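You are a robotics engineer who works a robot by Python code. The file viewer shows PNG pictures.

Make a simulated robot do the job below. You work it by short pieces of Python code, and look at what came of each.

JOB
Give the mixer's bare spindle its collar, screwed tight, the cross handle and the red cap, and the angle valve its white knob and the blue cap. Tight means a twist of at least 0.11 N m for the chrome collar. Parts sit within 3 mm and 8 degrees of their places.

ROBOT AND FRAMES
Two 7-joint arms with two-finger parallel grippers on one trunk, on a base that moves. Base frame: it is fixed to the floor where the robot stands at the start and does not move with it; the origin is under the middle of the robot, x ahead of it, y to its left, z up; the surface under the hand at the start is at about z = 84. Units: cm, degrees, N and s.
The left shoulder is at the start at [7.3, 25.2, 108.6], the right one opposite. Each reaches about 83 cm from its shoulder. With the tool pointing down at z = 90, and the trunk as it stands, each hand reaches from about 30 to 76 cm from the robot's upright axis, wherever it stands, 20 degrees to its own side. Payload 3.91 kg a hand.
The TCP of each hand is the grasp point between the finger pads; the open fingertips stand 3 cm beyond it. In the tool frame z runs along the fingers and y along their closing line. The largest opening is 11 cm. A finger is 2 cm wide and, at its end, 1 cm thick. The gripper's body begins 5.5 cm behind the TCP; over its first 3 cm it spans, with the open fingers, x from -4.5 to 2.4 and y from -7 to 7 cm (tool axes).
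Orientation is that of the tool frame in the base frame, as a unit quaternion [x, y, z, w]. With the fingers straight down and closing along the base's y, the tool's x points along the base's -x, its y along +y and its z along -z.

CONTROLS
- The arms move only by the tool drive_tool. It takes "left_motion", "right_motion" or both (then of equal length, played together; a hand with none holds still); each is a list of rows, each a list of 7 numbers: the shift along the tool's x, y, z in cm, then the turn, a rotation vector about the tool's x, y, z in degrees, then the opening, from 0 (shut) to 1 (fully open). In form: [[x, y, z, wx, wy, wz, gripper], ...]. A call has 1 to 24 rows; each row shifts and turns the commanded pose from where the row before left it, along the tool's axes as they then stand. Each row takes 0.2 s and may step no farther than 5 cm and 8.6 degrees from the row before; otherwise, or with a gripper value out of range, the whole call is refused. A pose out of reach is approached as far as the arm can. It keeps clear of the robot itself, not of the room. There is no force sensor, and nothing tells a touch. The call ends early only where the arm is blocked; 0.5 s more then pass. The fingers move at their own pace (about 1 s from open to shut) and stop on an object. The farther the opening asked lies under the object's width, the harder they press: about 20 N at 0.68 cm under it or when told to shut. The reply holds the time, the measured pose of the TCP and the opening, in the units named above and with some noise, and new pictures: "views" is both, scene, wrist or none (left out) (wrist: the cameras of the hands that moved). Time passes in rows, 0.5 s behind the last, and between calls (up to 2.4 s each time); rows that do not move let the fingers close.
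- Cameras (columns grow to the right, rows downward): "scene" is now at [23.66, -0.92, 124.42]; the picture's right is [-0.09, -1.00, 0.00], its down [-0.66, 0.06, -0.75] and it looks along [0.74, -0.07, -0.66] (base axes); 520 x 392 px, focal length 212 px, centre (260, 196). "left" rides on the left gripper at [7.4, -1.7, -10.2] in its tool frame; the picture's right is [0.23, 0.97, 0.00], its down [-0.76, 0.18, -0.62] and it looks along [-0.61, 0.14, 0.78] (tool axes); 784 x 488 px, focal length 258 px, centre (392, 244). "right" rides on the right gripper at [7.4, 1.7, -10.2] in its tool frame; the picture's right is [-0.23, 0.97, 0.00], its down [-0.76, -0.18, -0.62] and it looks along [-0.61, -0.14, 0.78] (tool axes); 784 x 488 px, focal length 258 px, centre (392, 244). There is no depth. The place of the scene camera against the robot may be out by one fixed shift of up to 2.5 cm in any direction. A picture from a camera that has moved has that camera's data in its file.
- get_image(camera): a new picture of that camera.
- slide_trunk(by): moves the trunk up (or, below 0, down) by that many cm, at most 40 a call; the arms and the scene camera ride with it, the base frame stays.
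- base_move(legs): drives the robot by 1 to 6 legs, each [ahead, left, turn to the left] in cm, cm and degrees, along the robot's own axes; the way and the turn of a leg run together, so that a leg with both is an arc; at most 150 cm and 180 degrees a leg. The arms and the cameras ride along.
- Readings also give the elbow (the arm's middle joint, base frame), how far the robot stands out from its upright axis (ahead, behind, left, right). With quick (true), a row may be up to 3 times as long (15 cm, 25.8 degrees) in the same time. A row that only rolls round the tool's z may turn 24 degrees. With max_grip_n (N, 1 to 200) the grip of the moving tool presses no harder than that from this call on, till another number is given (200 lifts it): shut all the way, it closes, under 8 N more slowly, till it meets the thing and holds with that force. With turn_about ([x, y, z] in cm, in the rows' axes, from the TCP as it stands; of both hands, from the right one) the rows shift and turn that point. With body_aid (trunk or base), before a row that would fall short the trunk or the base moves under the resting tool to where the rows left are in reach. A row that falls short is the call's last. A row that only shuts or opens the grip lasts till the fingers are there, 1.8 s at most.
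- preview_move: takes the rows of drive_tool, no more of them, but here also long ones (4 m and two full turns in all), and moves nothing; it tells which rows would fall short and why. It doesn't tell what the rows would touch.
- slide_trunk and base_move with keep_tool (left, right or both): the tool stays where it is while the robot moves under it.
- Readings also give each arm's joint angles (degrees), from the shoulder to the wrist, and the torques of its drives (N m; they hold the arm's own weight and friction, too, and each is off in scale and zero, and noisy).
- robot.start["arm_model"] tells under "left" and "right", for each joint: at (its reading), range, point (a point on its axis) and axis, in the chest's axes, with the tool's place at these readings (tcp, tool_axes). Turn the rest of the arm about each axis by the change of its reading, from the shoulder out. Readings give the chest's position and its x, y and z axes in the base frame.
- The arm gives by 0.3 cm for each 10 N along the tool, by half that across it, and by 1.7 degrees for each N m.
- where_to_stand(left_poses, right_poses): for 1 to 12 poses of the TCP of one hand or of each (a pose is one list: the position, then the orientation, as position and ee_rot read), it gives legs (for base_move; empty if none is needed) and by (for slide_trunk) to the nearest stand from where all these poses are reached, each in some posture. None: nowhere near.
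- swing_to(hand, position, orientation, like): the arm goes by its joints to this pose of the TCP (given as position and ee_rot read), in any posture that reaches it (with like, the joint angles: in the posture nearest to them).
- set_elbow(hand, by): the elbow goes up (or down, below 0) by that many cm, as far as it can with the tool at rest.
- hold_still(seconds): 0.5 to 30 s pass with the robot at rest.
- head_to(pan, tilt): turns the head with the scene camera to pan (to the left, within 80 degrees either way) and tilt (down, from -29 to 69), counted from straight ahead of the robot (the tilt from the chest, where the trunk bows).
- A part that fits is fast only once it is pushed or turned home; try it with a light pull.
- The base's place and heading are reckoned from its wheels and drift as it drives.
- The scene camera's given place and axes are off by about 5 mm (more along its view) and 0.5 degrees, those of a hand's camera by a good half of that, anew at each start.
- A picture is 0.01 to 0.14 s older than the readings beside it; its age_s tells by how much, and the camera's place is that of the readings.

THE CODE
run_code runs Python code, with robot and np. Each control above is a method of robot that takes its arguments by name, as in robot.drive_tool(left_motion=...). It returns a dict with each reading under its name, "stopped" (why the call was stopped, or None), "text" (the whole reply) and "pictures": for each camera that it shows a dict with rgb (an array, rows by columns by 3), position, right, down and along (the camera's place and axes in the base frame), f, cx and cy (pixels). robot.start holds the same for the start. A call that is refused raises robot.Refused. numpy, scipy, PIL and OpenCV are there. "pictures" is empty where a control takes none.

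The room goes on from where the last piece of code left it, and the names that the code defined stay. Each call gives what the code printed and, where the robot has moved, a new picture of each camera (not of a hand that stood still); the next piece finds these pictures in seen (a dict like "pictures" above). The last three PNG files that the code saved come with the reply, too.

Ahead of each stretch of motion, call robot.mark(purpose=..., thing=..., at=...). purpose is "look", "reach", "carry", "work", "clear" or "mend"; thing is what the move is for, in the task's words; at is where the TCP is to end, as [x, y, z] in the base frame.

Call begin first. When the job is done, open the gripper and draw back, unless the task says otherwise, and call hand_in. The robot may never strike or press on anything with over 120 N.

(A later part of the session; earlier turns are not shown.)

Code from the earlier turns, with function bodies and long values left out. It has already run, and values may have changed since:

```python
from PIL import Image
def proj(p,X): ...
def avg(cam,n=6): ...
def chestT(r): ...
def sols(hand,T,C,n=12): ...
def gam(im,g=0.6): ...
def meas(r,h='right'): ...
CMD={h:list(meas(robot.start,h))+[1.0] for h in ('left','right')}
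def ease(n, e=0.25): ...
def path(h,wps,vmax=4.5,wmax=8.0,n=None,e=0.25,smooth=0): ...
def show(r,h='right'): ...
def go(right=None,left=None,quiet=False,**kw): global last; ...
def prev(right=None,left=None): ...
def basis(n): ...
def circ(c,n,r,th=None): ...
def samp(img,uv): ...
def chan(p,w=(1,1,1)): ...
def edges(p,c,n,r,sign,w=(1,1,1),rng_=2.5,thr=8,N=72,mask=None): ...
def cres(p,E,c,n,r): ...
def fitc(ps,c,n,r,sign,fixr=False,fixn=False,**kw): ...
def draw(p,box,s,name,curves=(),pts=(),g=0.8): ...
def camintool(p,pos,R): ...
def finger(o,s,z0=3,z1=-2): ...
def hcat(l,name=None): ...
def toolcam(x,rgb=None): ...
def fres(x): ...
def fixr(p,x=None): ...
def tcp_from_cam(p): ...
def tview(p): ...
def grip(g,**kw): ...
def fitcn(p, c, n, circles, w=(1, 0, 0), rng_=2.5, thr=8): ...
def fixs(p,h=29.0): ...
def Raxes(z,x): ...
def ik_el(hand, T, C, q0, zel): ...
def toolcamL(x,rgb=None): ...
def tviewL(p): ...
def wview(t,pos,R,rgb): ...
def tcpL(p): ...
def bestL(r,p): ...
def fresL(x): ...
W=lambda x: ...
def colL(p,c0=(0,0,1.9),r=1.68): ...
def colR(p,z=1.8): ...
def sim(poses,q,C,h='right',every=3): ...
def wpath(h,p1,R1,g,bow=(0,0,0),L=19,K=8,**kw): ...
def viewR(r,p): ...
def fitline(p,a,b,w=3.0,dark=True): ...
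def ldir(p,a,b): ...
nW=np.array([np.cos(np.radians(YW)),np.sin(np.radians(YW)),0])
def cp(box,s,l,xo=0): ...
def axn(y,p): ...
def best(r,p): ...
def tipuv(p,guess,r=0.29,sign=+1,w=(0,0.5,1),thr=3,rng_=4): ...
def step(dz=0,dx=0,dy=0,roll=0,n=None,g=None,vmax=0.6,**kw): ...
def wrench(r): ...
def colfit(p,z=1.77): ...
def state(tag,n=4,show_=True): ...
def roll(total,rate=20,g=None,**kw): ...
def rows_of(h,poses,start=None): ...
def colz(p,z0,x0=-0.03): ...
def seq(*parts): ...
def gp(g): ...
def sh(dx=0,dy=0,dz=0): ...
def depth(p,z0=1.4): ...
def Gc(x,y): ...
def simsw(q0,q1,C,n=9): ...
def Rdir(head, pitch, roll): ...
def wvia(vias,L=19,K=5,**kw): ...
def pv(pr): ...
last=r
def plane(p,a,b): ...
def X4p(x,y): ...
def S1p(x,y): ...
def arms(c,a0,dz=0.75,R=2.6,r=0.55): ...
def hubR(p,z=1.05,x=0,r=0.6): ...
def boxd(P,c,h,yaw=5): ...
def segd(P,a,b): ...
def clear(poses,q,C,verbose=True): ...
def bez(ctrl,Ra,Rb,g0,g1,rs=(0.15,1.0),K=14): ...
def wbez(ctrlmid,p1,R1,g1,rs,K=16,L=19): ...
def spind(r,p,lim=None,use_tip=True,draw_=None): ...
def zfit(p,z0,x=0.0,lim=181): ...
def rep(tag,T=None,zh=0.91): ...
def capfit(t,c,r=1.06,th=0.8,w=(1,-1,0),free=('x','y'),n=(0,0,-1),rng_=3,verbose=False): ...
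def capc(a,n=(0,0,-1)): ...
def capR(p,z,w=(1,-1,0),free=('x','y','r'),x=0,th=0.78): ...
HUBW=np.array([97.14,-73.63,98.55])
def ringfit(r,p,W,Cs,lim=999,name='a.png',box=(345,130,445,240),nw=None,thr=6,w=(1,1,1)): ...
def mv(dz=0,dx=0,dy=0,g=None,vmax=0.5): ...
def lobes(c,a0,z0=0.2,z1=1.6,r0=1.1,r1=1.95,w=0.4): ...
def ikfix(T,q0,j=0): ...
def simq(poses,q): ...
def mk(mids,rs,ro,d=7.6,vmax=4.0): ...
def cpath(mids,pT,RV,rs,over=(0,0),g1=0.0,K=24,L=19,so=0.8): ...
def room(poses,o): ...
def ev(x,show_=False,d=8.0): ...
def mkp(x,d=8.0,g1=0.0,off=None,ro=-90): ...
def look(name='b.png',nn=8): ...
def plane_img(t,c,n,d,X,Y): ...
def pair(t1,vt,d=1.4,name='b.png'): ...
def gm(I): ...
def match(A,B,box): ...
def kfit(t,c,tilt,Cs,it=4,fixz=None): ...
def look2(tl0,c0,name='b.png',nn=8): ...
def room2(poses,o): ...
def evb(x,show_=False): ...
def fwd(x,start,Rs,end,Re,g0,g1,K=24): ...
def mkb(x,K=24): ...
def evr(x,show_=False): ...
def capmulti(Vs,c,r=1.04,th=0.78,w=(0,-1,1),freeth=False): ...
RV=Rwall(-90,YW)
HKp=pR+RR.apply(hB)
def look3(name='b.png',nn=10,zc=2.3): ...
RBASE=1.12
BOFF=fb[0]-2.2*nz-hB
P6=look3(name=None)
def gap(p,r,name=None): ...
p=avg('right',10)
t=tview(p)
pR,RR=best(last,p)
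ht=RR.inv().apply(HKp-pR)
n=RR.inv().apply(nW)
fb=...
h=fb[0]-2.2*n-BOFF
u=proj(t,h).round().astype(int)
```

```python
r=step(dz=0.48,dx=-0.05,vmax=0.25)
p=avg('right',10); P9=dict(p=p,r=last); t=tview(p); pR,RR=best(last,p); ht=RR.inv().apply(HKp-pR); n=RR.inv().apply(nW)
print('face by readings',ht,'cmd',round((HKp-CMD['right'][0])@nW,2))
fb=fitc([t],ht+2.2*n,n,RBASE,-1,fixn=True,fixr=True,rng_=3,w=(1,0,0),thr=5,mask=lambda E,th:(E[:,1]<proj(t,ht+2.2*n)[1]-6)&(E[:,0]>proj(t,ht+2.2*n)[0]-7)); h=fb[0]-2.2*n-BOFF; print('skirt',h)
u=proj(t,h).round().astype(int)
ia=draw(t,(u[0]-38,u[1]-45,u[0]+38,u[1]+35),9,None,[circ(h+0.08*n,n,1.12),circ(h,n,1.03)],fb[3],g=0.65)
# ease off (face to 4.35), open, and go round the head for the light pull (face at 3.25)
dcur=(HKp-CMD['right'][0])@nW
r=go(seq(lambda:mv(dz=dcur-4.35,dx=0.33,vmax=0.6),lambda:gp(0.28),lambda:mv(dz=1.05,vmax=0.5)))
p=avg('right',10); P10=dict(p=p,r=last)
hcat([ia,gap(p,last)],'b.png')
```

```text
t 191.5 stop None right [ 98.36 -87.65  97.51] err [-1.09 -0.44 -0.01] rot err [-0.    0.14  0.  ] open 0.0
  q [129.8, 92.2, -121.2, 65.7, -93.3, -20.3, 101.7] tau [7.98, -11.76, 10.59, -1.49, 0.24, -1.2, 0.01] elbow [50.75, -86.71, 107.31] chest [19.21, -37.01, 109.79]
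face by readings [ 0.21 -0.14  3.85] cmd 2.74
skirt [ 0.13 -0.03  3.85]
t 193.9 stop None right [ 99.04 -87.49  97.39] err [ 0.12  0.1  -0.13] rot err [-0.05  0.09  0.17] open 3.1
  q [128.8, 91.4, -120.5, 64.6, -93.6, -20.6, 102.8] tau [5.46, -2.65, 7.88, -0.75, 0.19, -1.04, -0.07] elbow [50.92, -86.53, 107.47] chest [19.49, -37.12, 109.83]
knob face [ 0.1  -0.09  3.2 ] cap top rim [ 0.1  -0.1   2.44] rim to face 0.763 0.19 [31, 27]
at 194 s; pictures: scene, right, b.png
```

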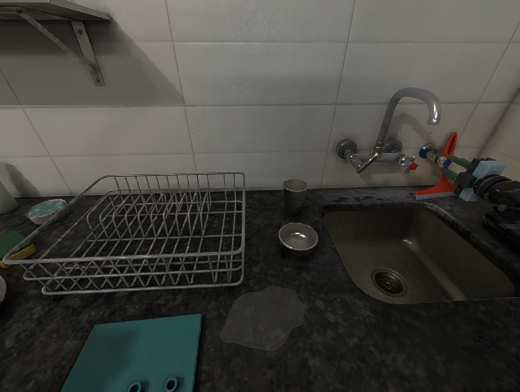

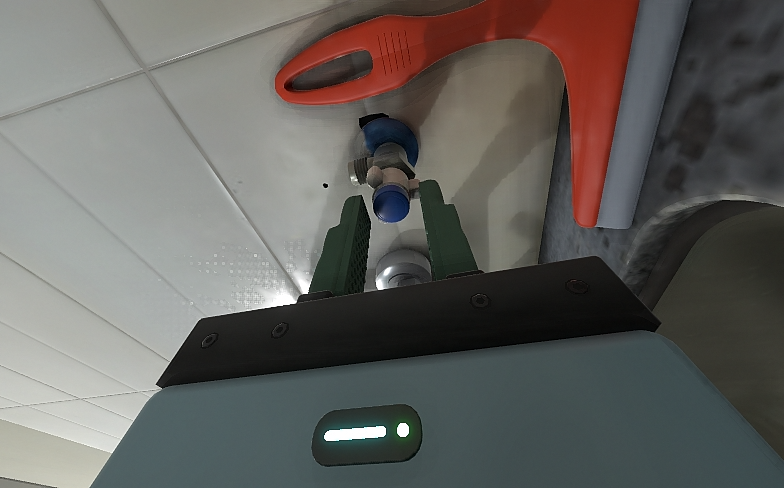

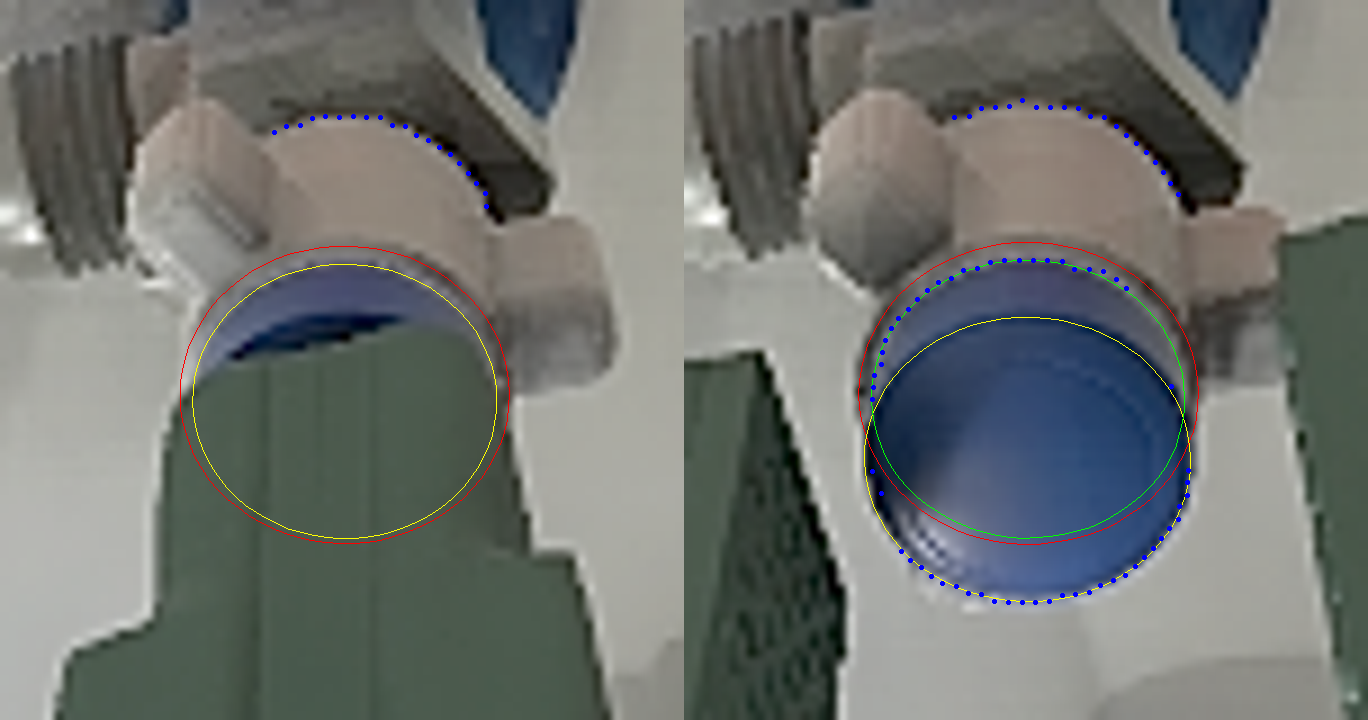

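```python
r=go(seq(lambda:[(CMD['right'][0]+RV.apply([0.06,-0.11,0]),RV,0.25)],lambda:gp(0.0)),max_grip_n=8)
p=avg('right',8); P11=dict(p=p,r=last); ia=gap(p,last)
r=step(dz=-0.18,vmax=0.1)
p=avg('right',8); P12=dict(p=p,r=last); ib=gap(p,last); print('cmd',round((HKp-CMD['right'][0])@nW,2))
hcat([ia,ib],'b.png')
```

```text
t 194.9 stop None right [ 98.95 -87.76  97.65] err [ 0.02 -0.11  0.02] rot err [-0.05  0.09  0.17] open 1.98
  q [128.9, 91.5, -120.2, 64.4, -94.6, -20.4, 103.6] tau [5.37, -2.55, 8.0, -0.94, 0.1, -1.08, -0.05] elbow [51.0, -86.72, 107.26] chest [19.48, -37.12, 109.83]
knob face [-0.05  0.03  3.29] cap top rim [-0.05  0.01  2.49] rim to face 0.797 0.11 [25, 19]
t 195.4 stop None right [ 98.95 -87.75  97.65] err [ 0.2  -0.08  0.02] rot err [-0.05  0.09  0.17] open 1.98
  q [128.9, 91.6, -120.1, 64.6, -94.2, -20.3, 103.2] tau [5.2, -1.33, 7.33, -0.47, 0.03, -0.98, -0.04] elbow [51.1, -86.67, 107.62] chest [19.53, -37.13, 109.82]
knob face [-0.05  0.03  3.28] cap top rim [-0.05  0.01  2.48] rim to face 0.796 0.19 [26, 17]
cmd 3.48
at 195 s; pictures: scene, right, b.png
```

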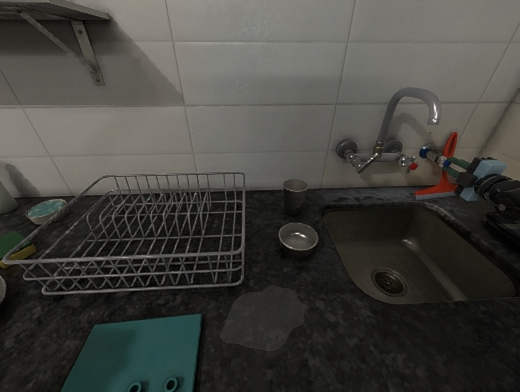

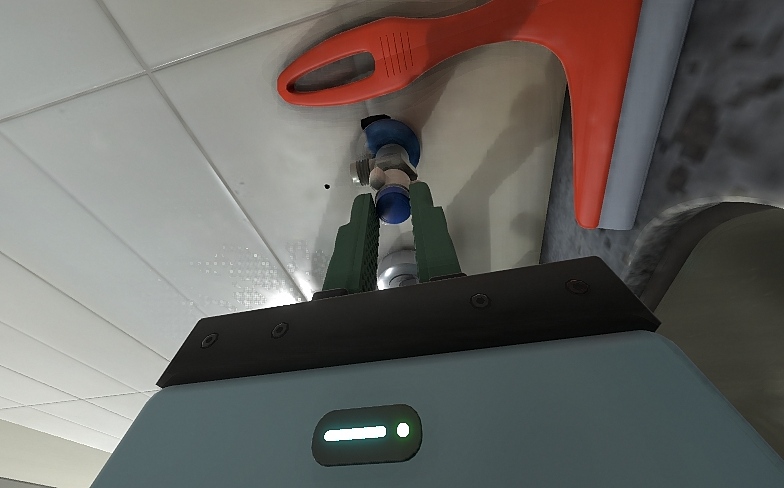

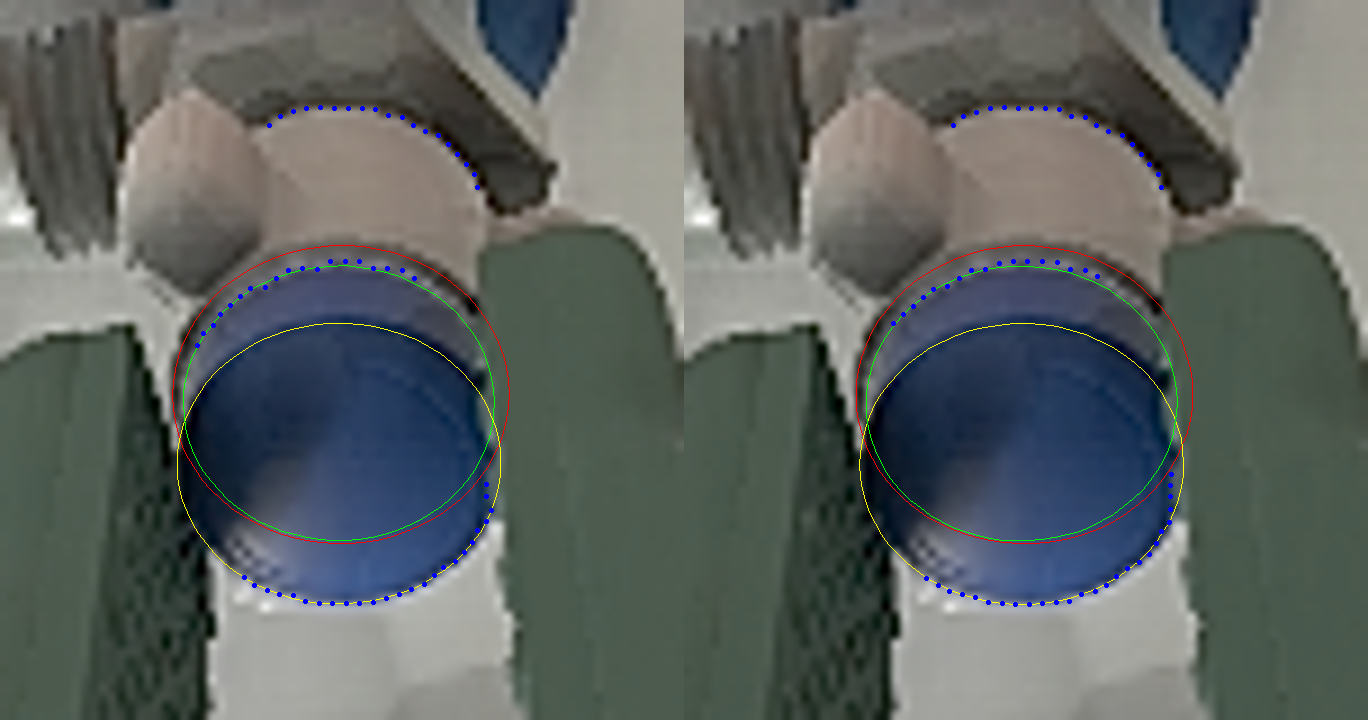

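```python
r=step(dz=-0.12,vmax=0.12)
p=avg('right',8); P13=dict(p=p,r=last); ib=gap(p,last); print('cmd',round((HKp-CMD['right'][0])@nW,2))
hcat([ia,ib],'b.png')
```

```text
t 196.1 stop None right [ 98.67 -87.71  97.45] err [ 0.04 -0.03 -0.18] rot err [-0.05  0.09  0.17] open 1.98
  q [129.0, 92.3, -119.9, 65.7, -93.7, -20.1, 102.0] tau [5.78, -3.21, 8.04, -0.58, 0.03, -1.07, 0.03] elbow [50.66, -86.75, 107.37] chest [19.49, -37.13, 109.83]
knob face [0.01 0.01 3.6 ] cap top rim [0.01 0.03 2.38] rim to face 1.216 0.1 [25, 15]
cmd 3.6
at 196 s; pictures: scene, right, b.png
```

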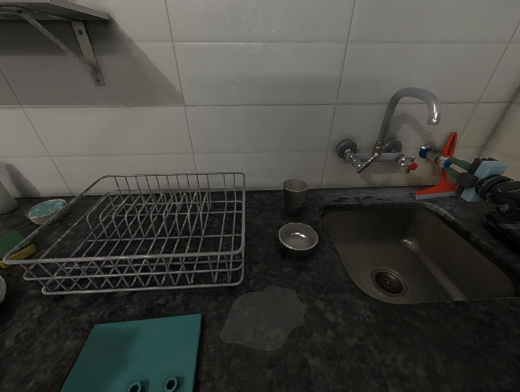

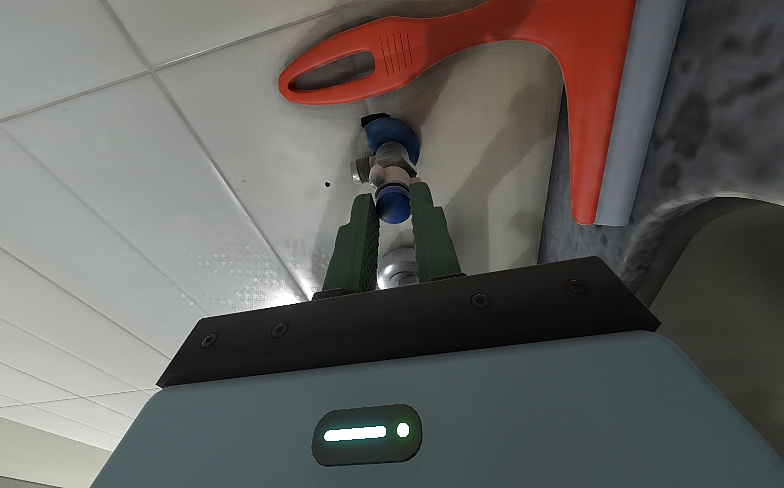

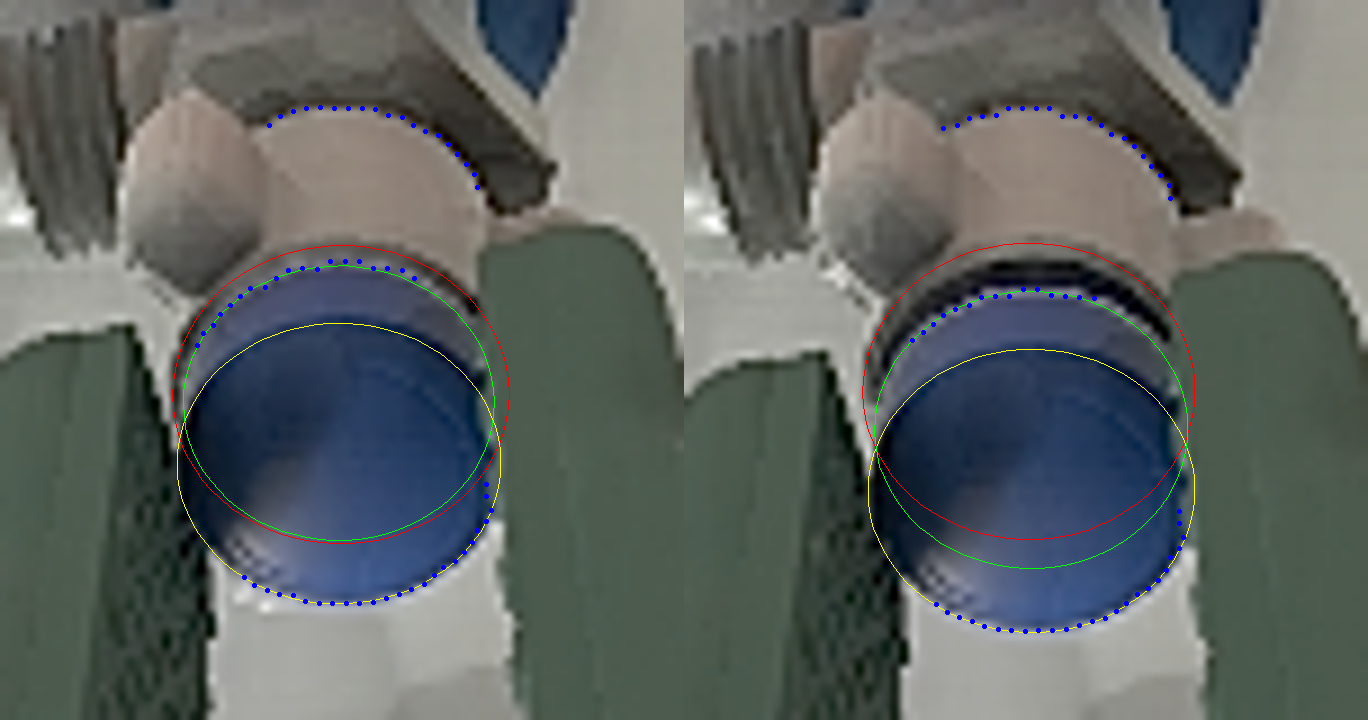

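```python
robot.mark(purpose='mend',thing='blue cap',at=[float(v) for v in HKp-3.2*nW])
r=go(seq(lambda:gp(0.0),lambda:mv(dz=0.25,vmax=0.15),lambda:mv(dz=0.72,dx=-0.22,vmax=0.2)),max_grip_n=18)
p=avg('right',8); P14=dict(p=p,r=last); ib=gap(p,last); print('cmd',round((HKp-CMD['right'][0])@nW,2))
hcat([ia,ib],'b.png')
```

```text
t 197.8 stop None right [ 98.99 -87.66  97.64] err [-0.59 -0.29  0.01] rot err [-0.16  0.2   0.18] open 1.98
  q [128.3, 91.0, -120.0, 63.9, -94.3, -20.4, 103.7] tau [7.21, -7.45, 9.56, -1.17, 0.09, -1.33, 0.0] elbow [51.24, -86.13, 107.71] chest [19.32, -37.2, 109.84]
knob face [-0.05  0.03  3.23] cap top rim [-0.04  0.02  2.44] rim to face 0.783 0.18 [24, 17]
cmd 2.63
at 198 s; pictures: scene, right, b.png
```

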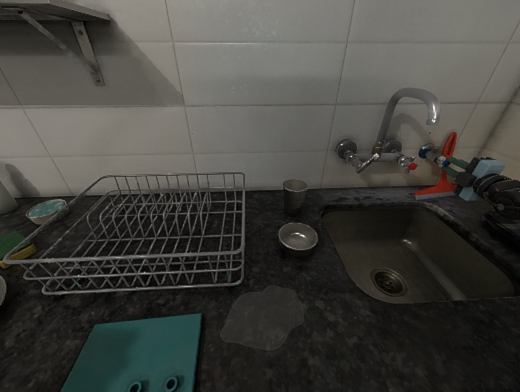

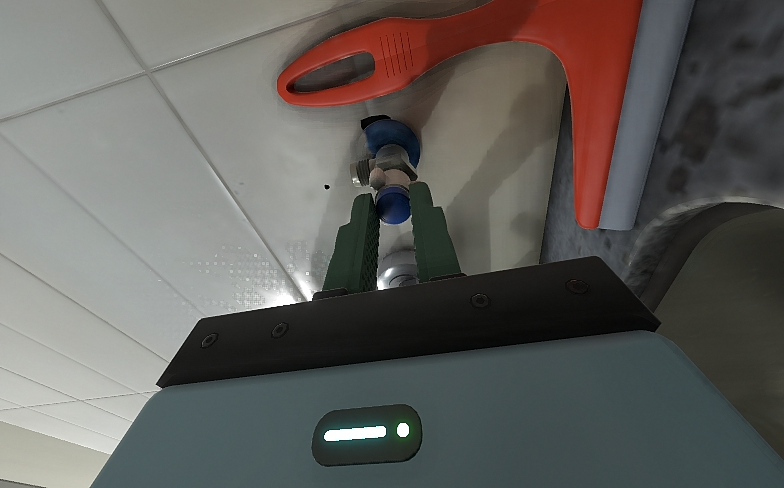

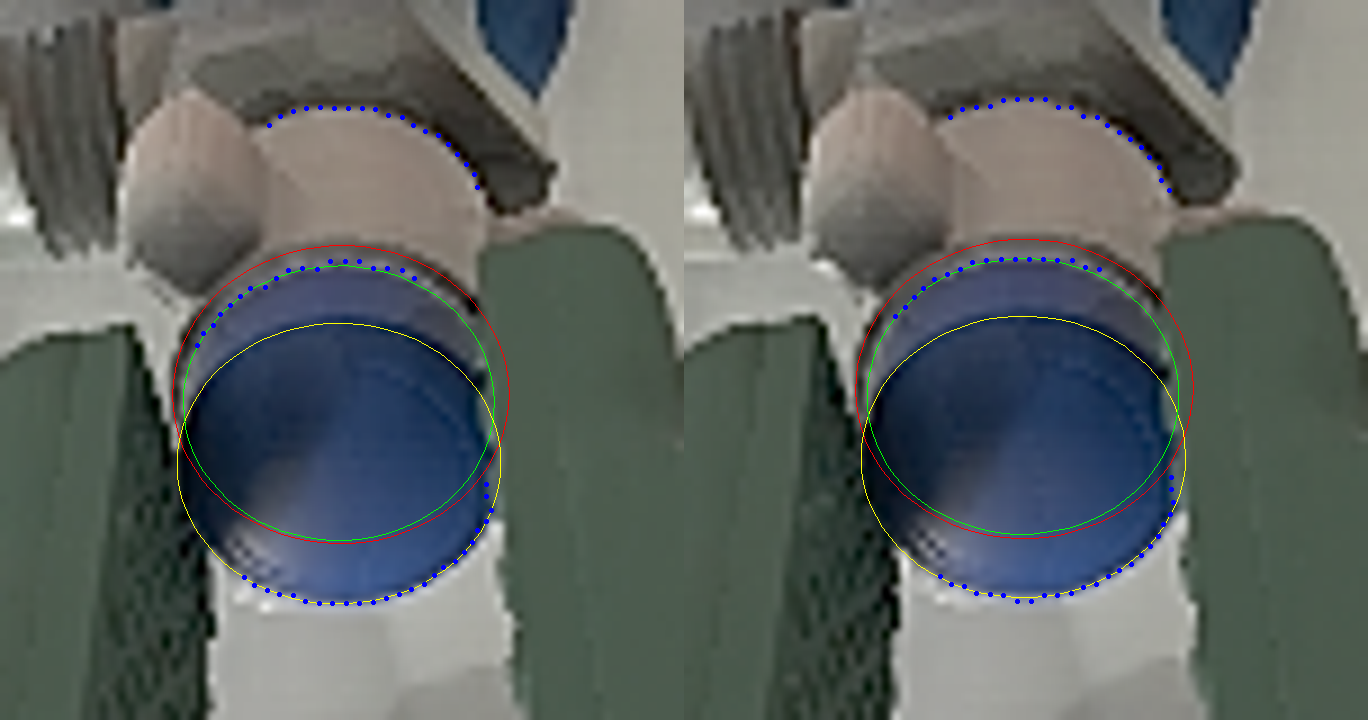

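```python
robot.mark(purpose='work',thing='blue cap',at=[float(v) for v in HKp-3.25*nW])
r=step(dz=-0.76,dx=0.2,vmax=0.3)
p=avg('right',8); P15=dict(p=p,r=last); ib=gap(p,last); print('cmd',round((HKp-CMD['right'][0])@nW,2))
hcat([ia,ib],'b.png')
```

```text
t 198.6 stop None right [ 98.99 -87.66  97.64] err [ 0.15 -0.02  0.01] rot err [-0.1   0.26  0.23] open 1.98
  q [128.3, 91.5, -119.6, 64.5, -94.1, -20.2, 103.1] tau [5.61, -3.73, 8.19, 0.03, 0.04, -1.41, -0.07] elbow [50.82, -86.72, 107.56] chest [19.65, -37.13, 109.78]
knob face [-0.03  0.03  3.17] cap top rim [-0.03  0.02  2.38] rim to face 0.788 0.21 [25, 16]
cmd 3.39
at 199 s; pictures: scene, b.png
```

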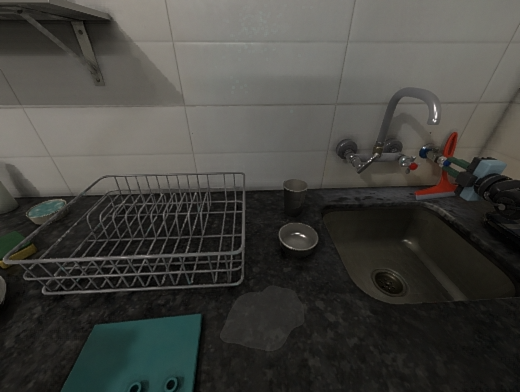

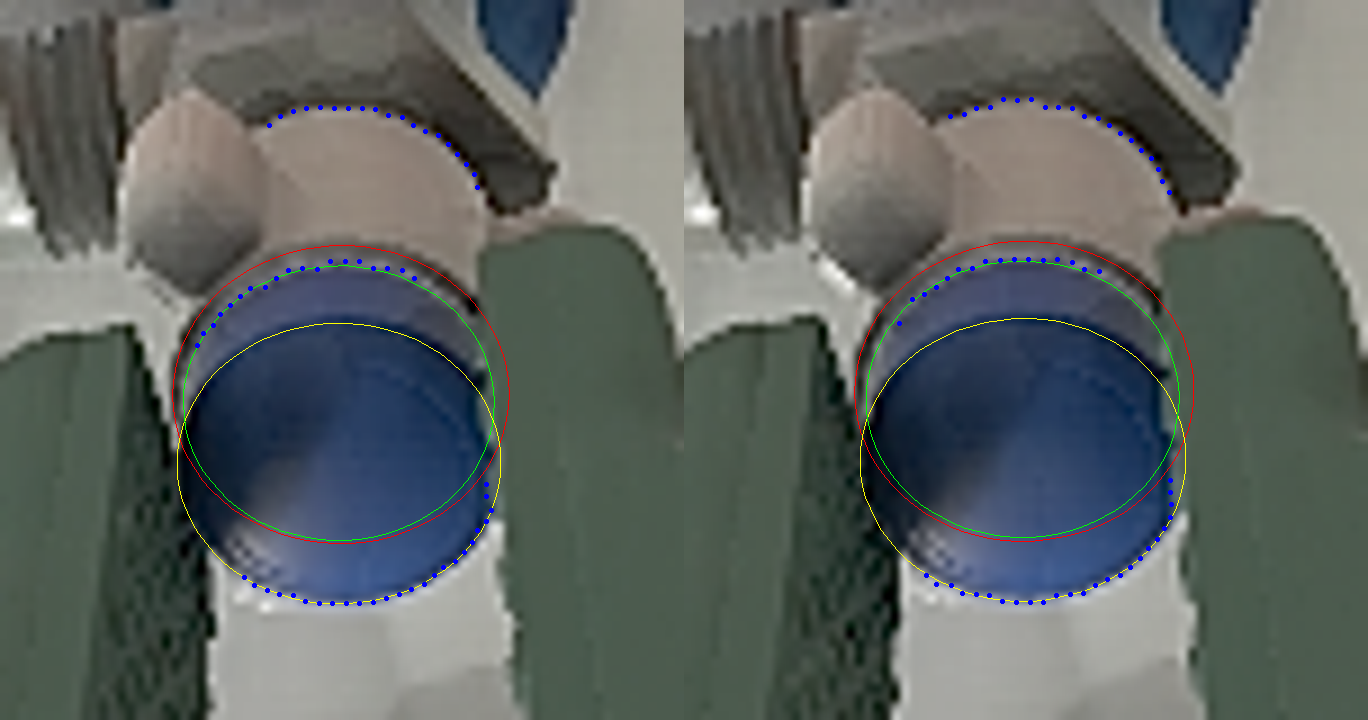

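```python
C=chestT(last); q0=np.array(last['right_joint angles'])
p0,R0,_=CMD['right']
pe=p0-15*nW+np.array([0,1.0,-1.0])
PS=seq(lambda:sh(0,0,0.15),lambda:gp(0.3),lambda:path('right',[(p0-2.5*nW,R0,0.4),(pe,R0,1.0)],vmax=2.2,e=0.25))
o=simq(PS,q0); Q=np.array([a[0] for a in o]); print(len(PS),Q[-1].round(),Q.min(0).round(),Q.max(0).round(),round(max(a[1] for a in o),2),np.abs(np.diff(Q,axis=0)).max().round(),room(PS,o),o[-1][2].round())
txt=pv(PS); print(txt)
PSF=PS
```

```text
11 [ 129.  121. -114.   99.  -83.  -16.   77.] [ 128.   92. -119.   65.  -95.  -20.   77.] [ 131.  121. -114.   99.  -83.  -16.  103.] 0.02 5.0 {'rack': 53.5, 'cup': 37.7, 'lever': 21.0, 'spout': 17.8, 'handle': 7.4, 'counter': 5.3} [ 35. -92. 105.]
every row is in reach
at 199 s; pictures: scene
```

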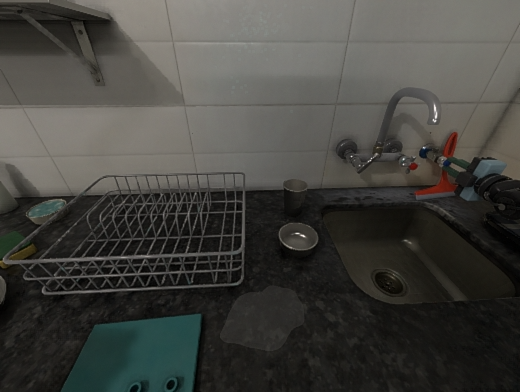

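```python
robot.mark(purpose='clear',thing='blue cap',at=[float(v) for v in pe])
r=go(PSF,max_grip_n=200)
p=avg('right',10); F1=p; t=tview(p); pR,RR=best(last,p); ht=RR.inv().apply(HKp-pR); print(ht)
u=proj(t,ht).round().astype(int); um=proj(t,RR.inv().apply(HUBW-pR)).round().astype(int); print(u,um)
ia=draw(t,(u[0]-35,u[1]-45,u[0]+35,u[1]+25),10,None,g=0.7); ib=draw(t,(um[0]-45,um[1]-55,um[0]+45,um[1]+35),7.8,None,g=0.7)
hcat([ia,ib],'b.png')
s=avg('scene',10); Image.fromarray(gam(s['rgb'],0.7)).crop((325,110,485,210)).resize((1280,800),Image.BICUBIC).save('c.png')
print(last['text'])
```

```text
t 201.4 stop None right [ 83.7  -88.02  96.57] err [-0.2   0.   -0.06] rot err [-0.12  0.14 -0.11] open 11.0
  q [131.0, 120.8, -115.0, 98.5, -84.0, -15.2, 76.4] tau [-1.56, -3.74, 8.89, 1.08, -0.1, -1.13, -0.02] elbow [35.55, -91.25, 104.91] chest [19.36, -37.06, 109.87]
[ 1.14 -1.11 18.46]
[380 122] [401 249]
clock: 201.4
left_position: [33.87, 8.99, 107.3]
left_ee_rot: [0.443, 0.858, -0.12, 0.229]
left_opening: 4.93
left_joint angles: [151.6, 80.7, -97.2, 115.1, -53.4, 87.9, 136.3]
left_joint torques: [10.61, -7.25, 6.99, -1.67, 0.24, -0.22, -0.06]
left_elbow: [-0.32, 17.82, 112.88]
right_position: [83.7, -88.02, 96.57]
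right_ee_rot: [0.523, -0.477, 0.477, -0.521]
right_opening: 11.0
right_joint angles: [131.0, 120.8, -115.0, 98.5, -84.0, -15.2, 76.4]
right_joint torques: [-1.56, -3.74, 8.89, 1.08, -0.1, -1.13, -0.02]
right_elbow: [35.55, -91.25, 104.91]
right joints allow a turn about the tool's z of: [350.0, -260.0]
trunk travel left (down, up): [-35.2, 16.2]
robot x, y, heading: [14.24, -40.19, 29.0]
stands out: [45.9, 30.5, 64.3, 80.4]
chest position: [19.36, -37.06, 109.87]
chest axes: [[0.754, 0.4165, -0.508], [-0.4836, 0.8753, 0.0], [0.4446, 0.2457, 0.8614]]
head pan, tilt: [-26.9, 33.0]
at 201 s; pictures: scene, right, b.png, c.png
```

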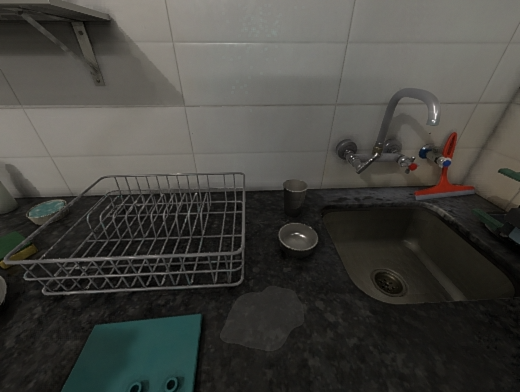

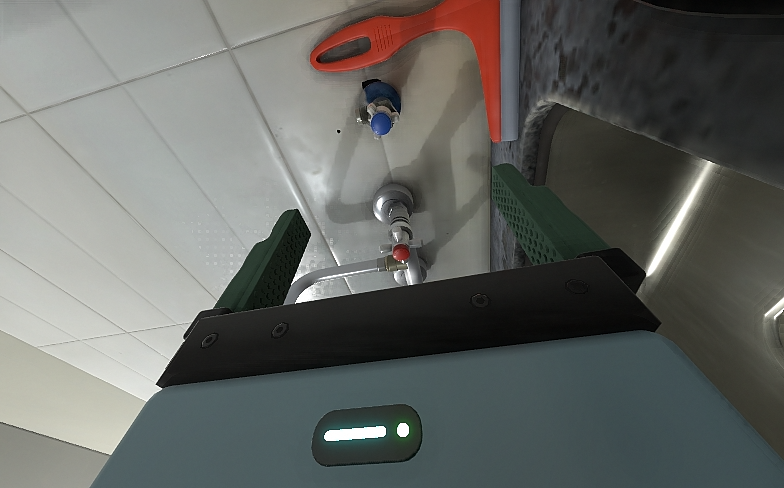

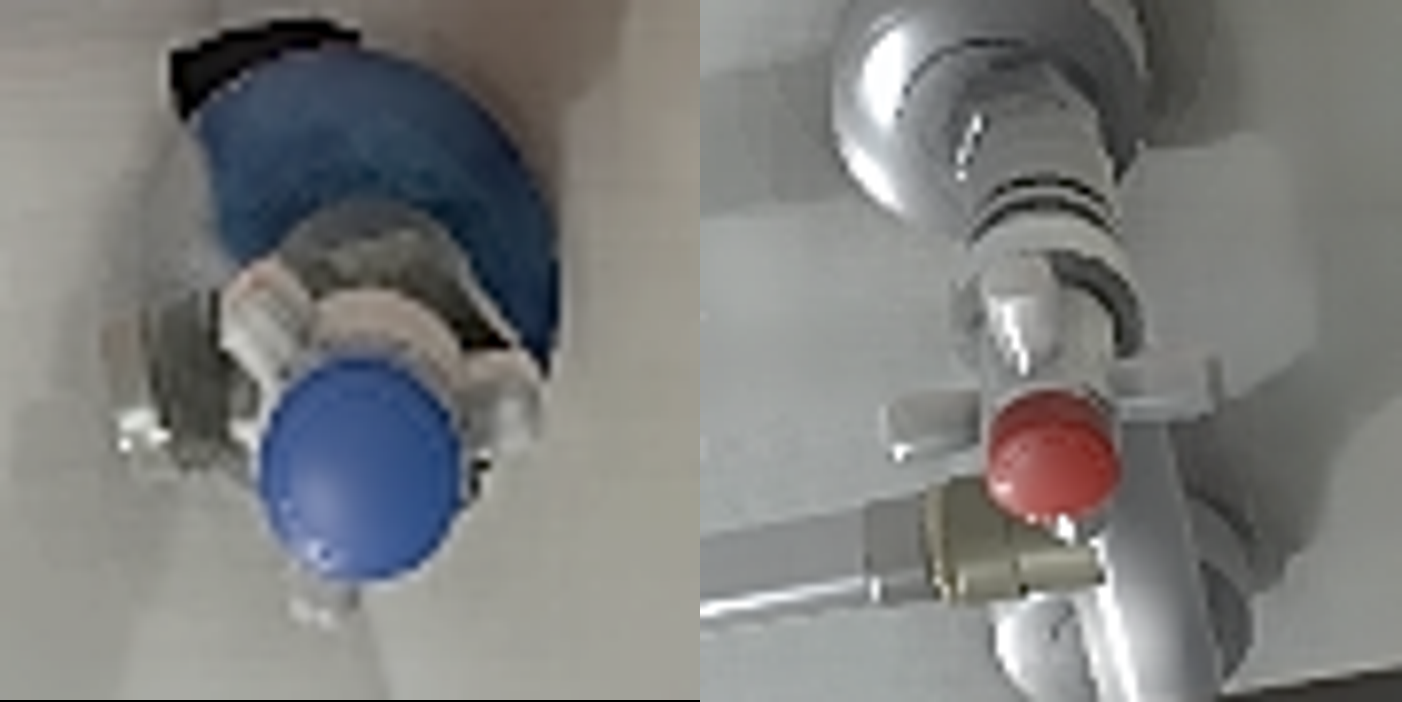

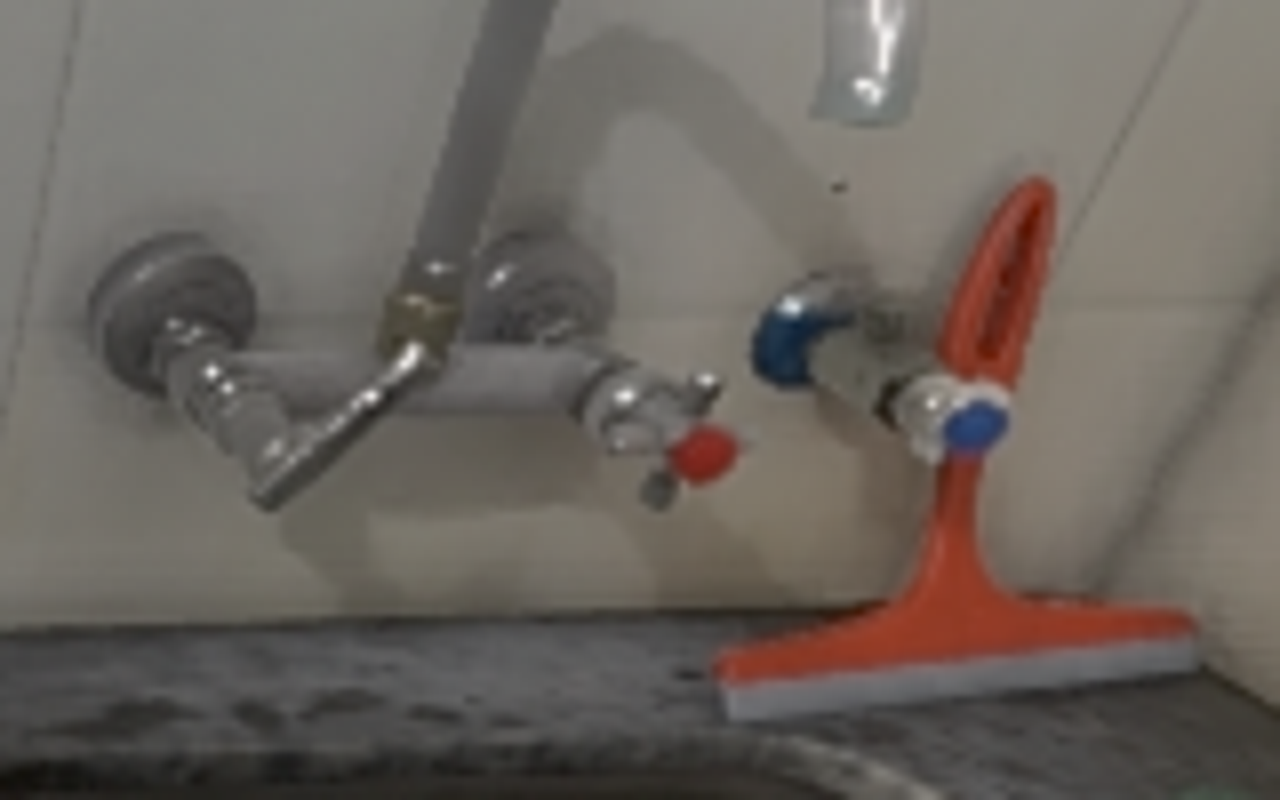

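```python
n=RR.inv().apply(nW)
fb=fitc([t],ht+2.2*n,n,RBASE,-1,fixn=True,fixr=True,rng_=2.5,w=(1,0,0),thr=5,mask=lambda E,th:(E[:,1]<proj(t,ht+2.2*n)[1]-4)&(E[:,0]>proj(t,ht+2.2*n)[0]-4)); h=fb[0]-2.2*n-BOFF
cf=capfit(t,h-0.78*n,r=1.03,th=0.78,w=(-1,0,1),free=('x','y'),n=(0,0,1)); print('knob face',h,'blue rim',cf[0],cf[1])
hm=RR.inv().apply(HUBW-pR); cr=capfit(t,hm-0.78*n,r=1.04,th=0.78,w=(1,-1,0),free=('x','y'),n=(0,0,1)); print('hub face',hm,'red rim',cr[0],cr[1])
cb_=np.array([cf[0][k] for k in 'xyz']); cr_=np.array([cr[0][k] for k in 'xyz'])
ia=draw(t,(u[0]-25,u[1]-30,u[0]+25,u[1]+20),14,None,[circ(h+0.08*n,n,1.12),circ(h+2.2*n,n,1.12),circ(h-0.78*n,n,1.03)],g=0.7)
ib=draw(t,(um[0]-25,um[1]-25,um[0]+25,um[1]+25),14,None,[circ(cr_,n,1.04),circ(cr_+0.78*n,n,1.04)],g=0.7)
hcat([ia,ib],'b.png')
```

```text
knob face [ 0.99 -1.01 18.46] blue rim {'x': 0.977, 'y': -1.042, 'z': 17.678, 'r': 1.03, 'th': 0.78} 0.2
hub face [-13.1   -2.01  14.67] red rim {'x': -13.289, 'y': -2.011, 'z': 13.887, 'r': 1.04, 'th': 0.78} 0.2
at 201 s; pictures: b.png
```

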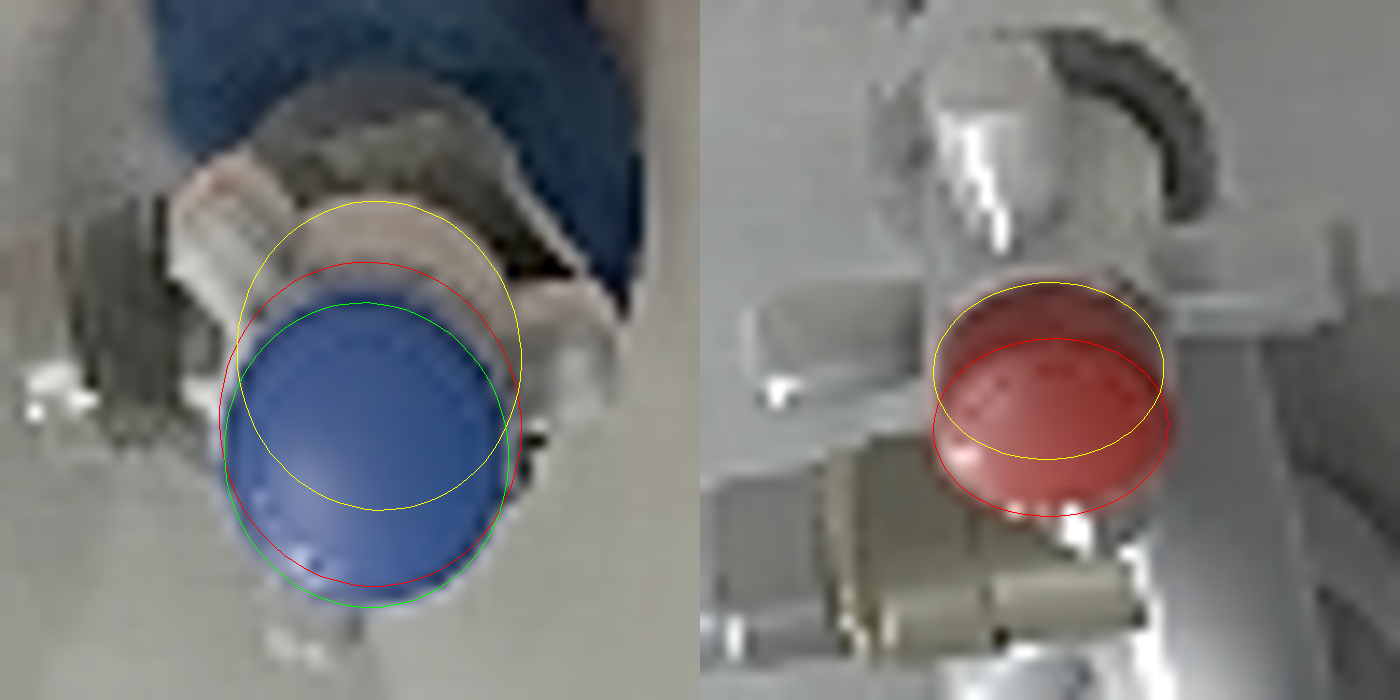

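Request:
hand_in()

```text
Handed in.
```

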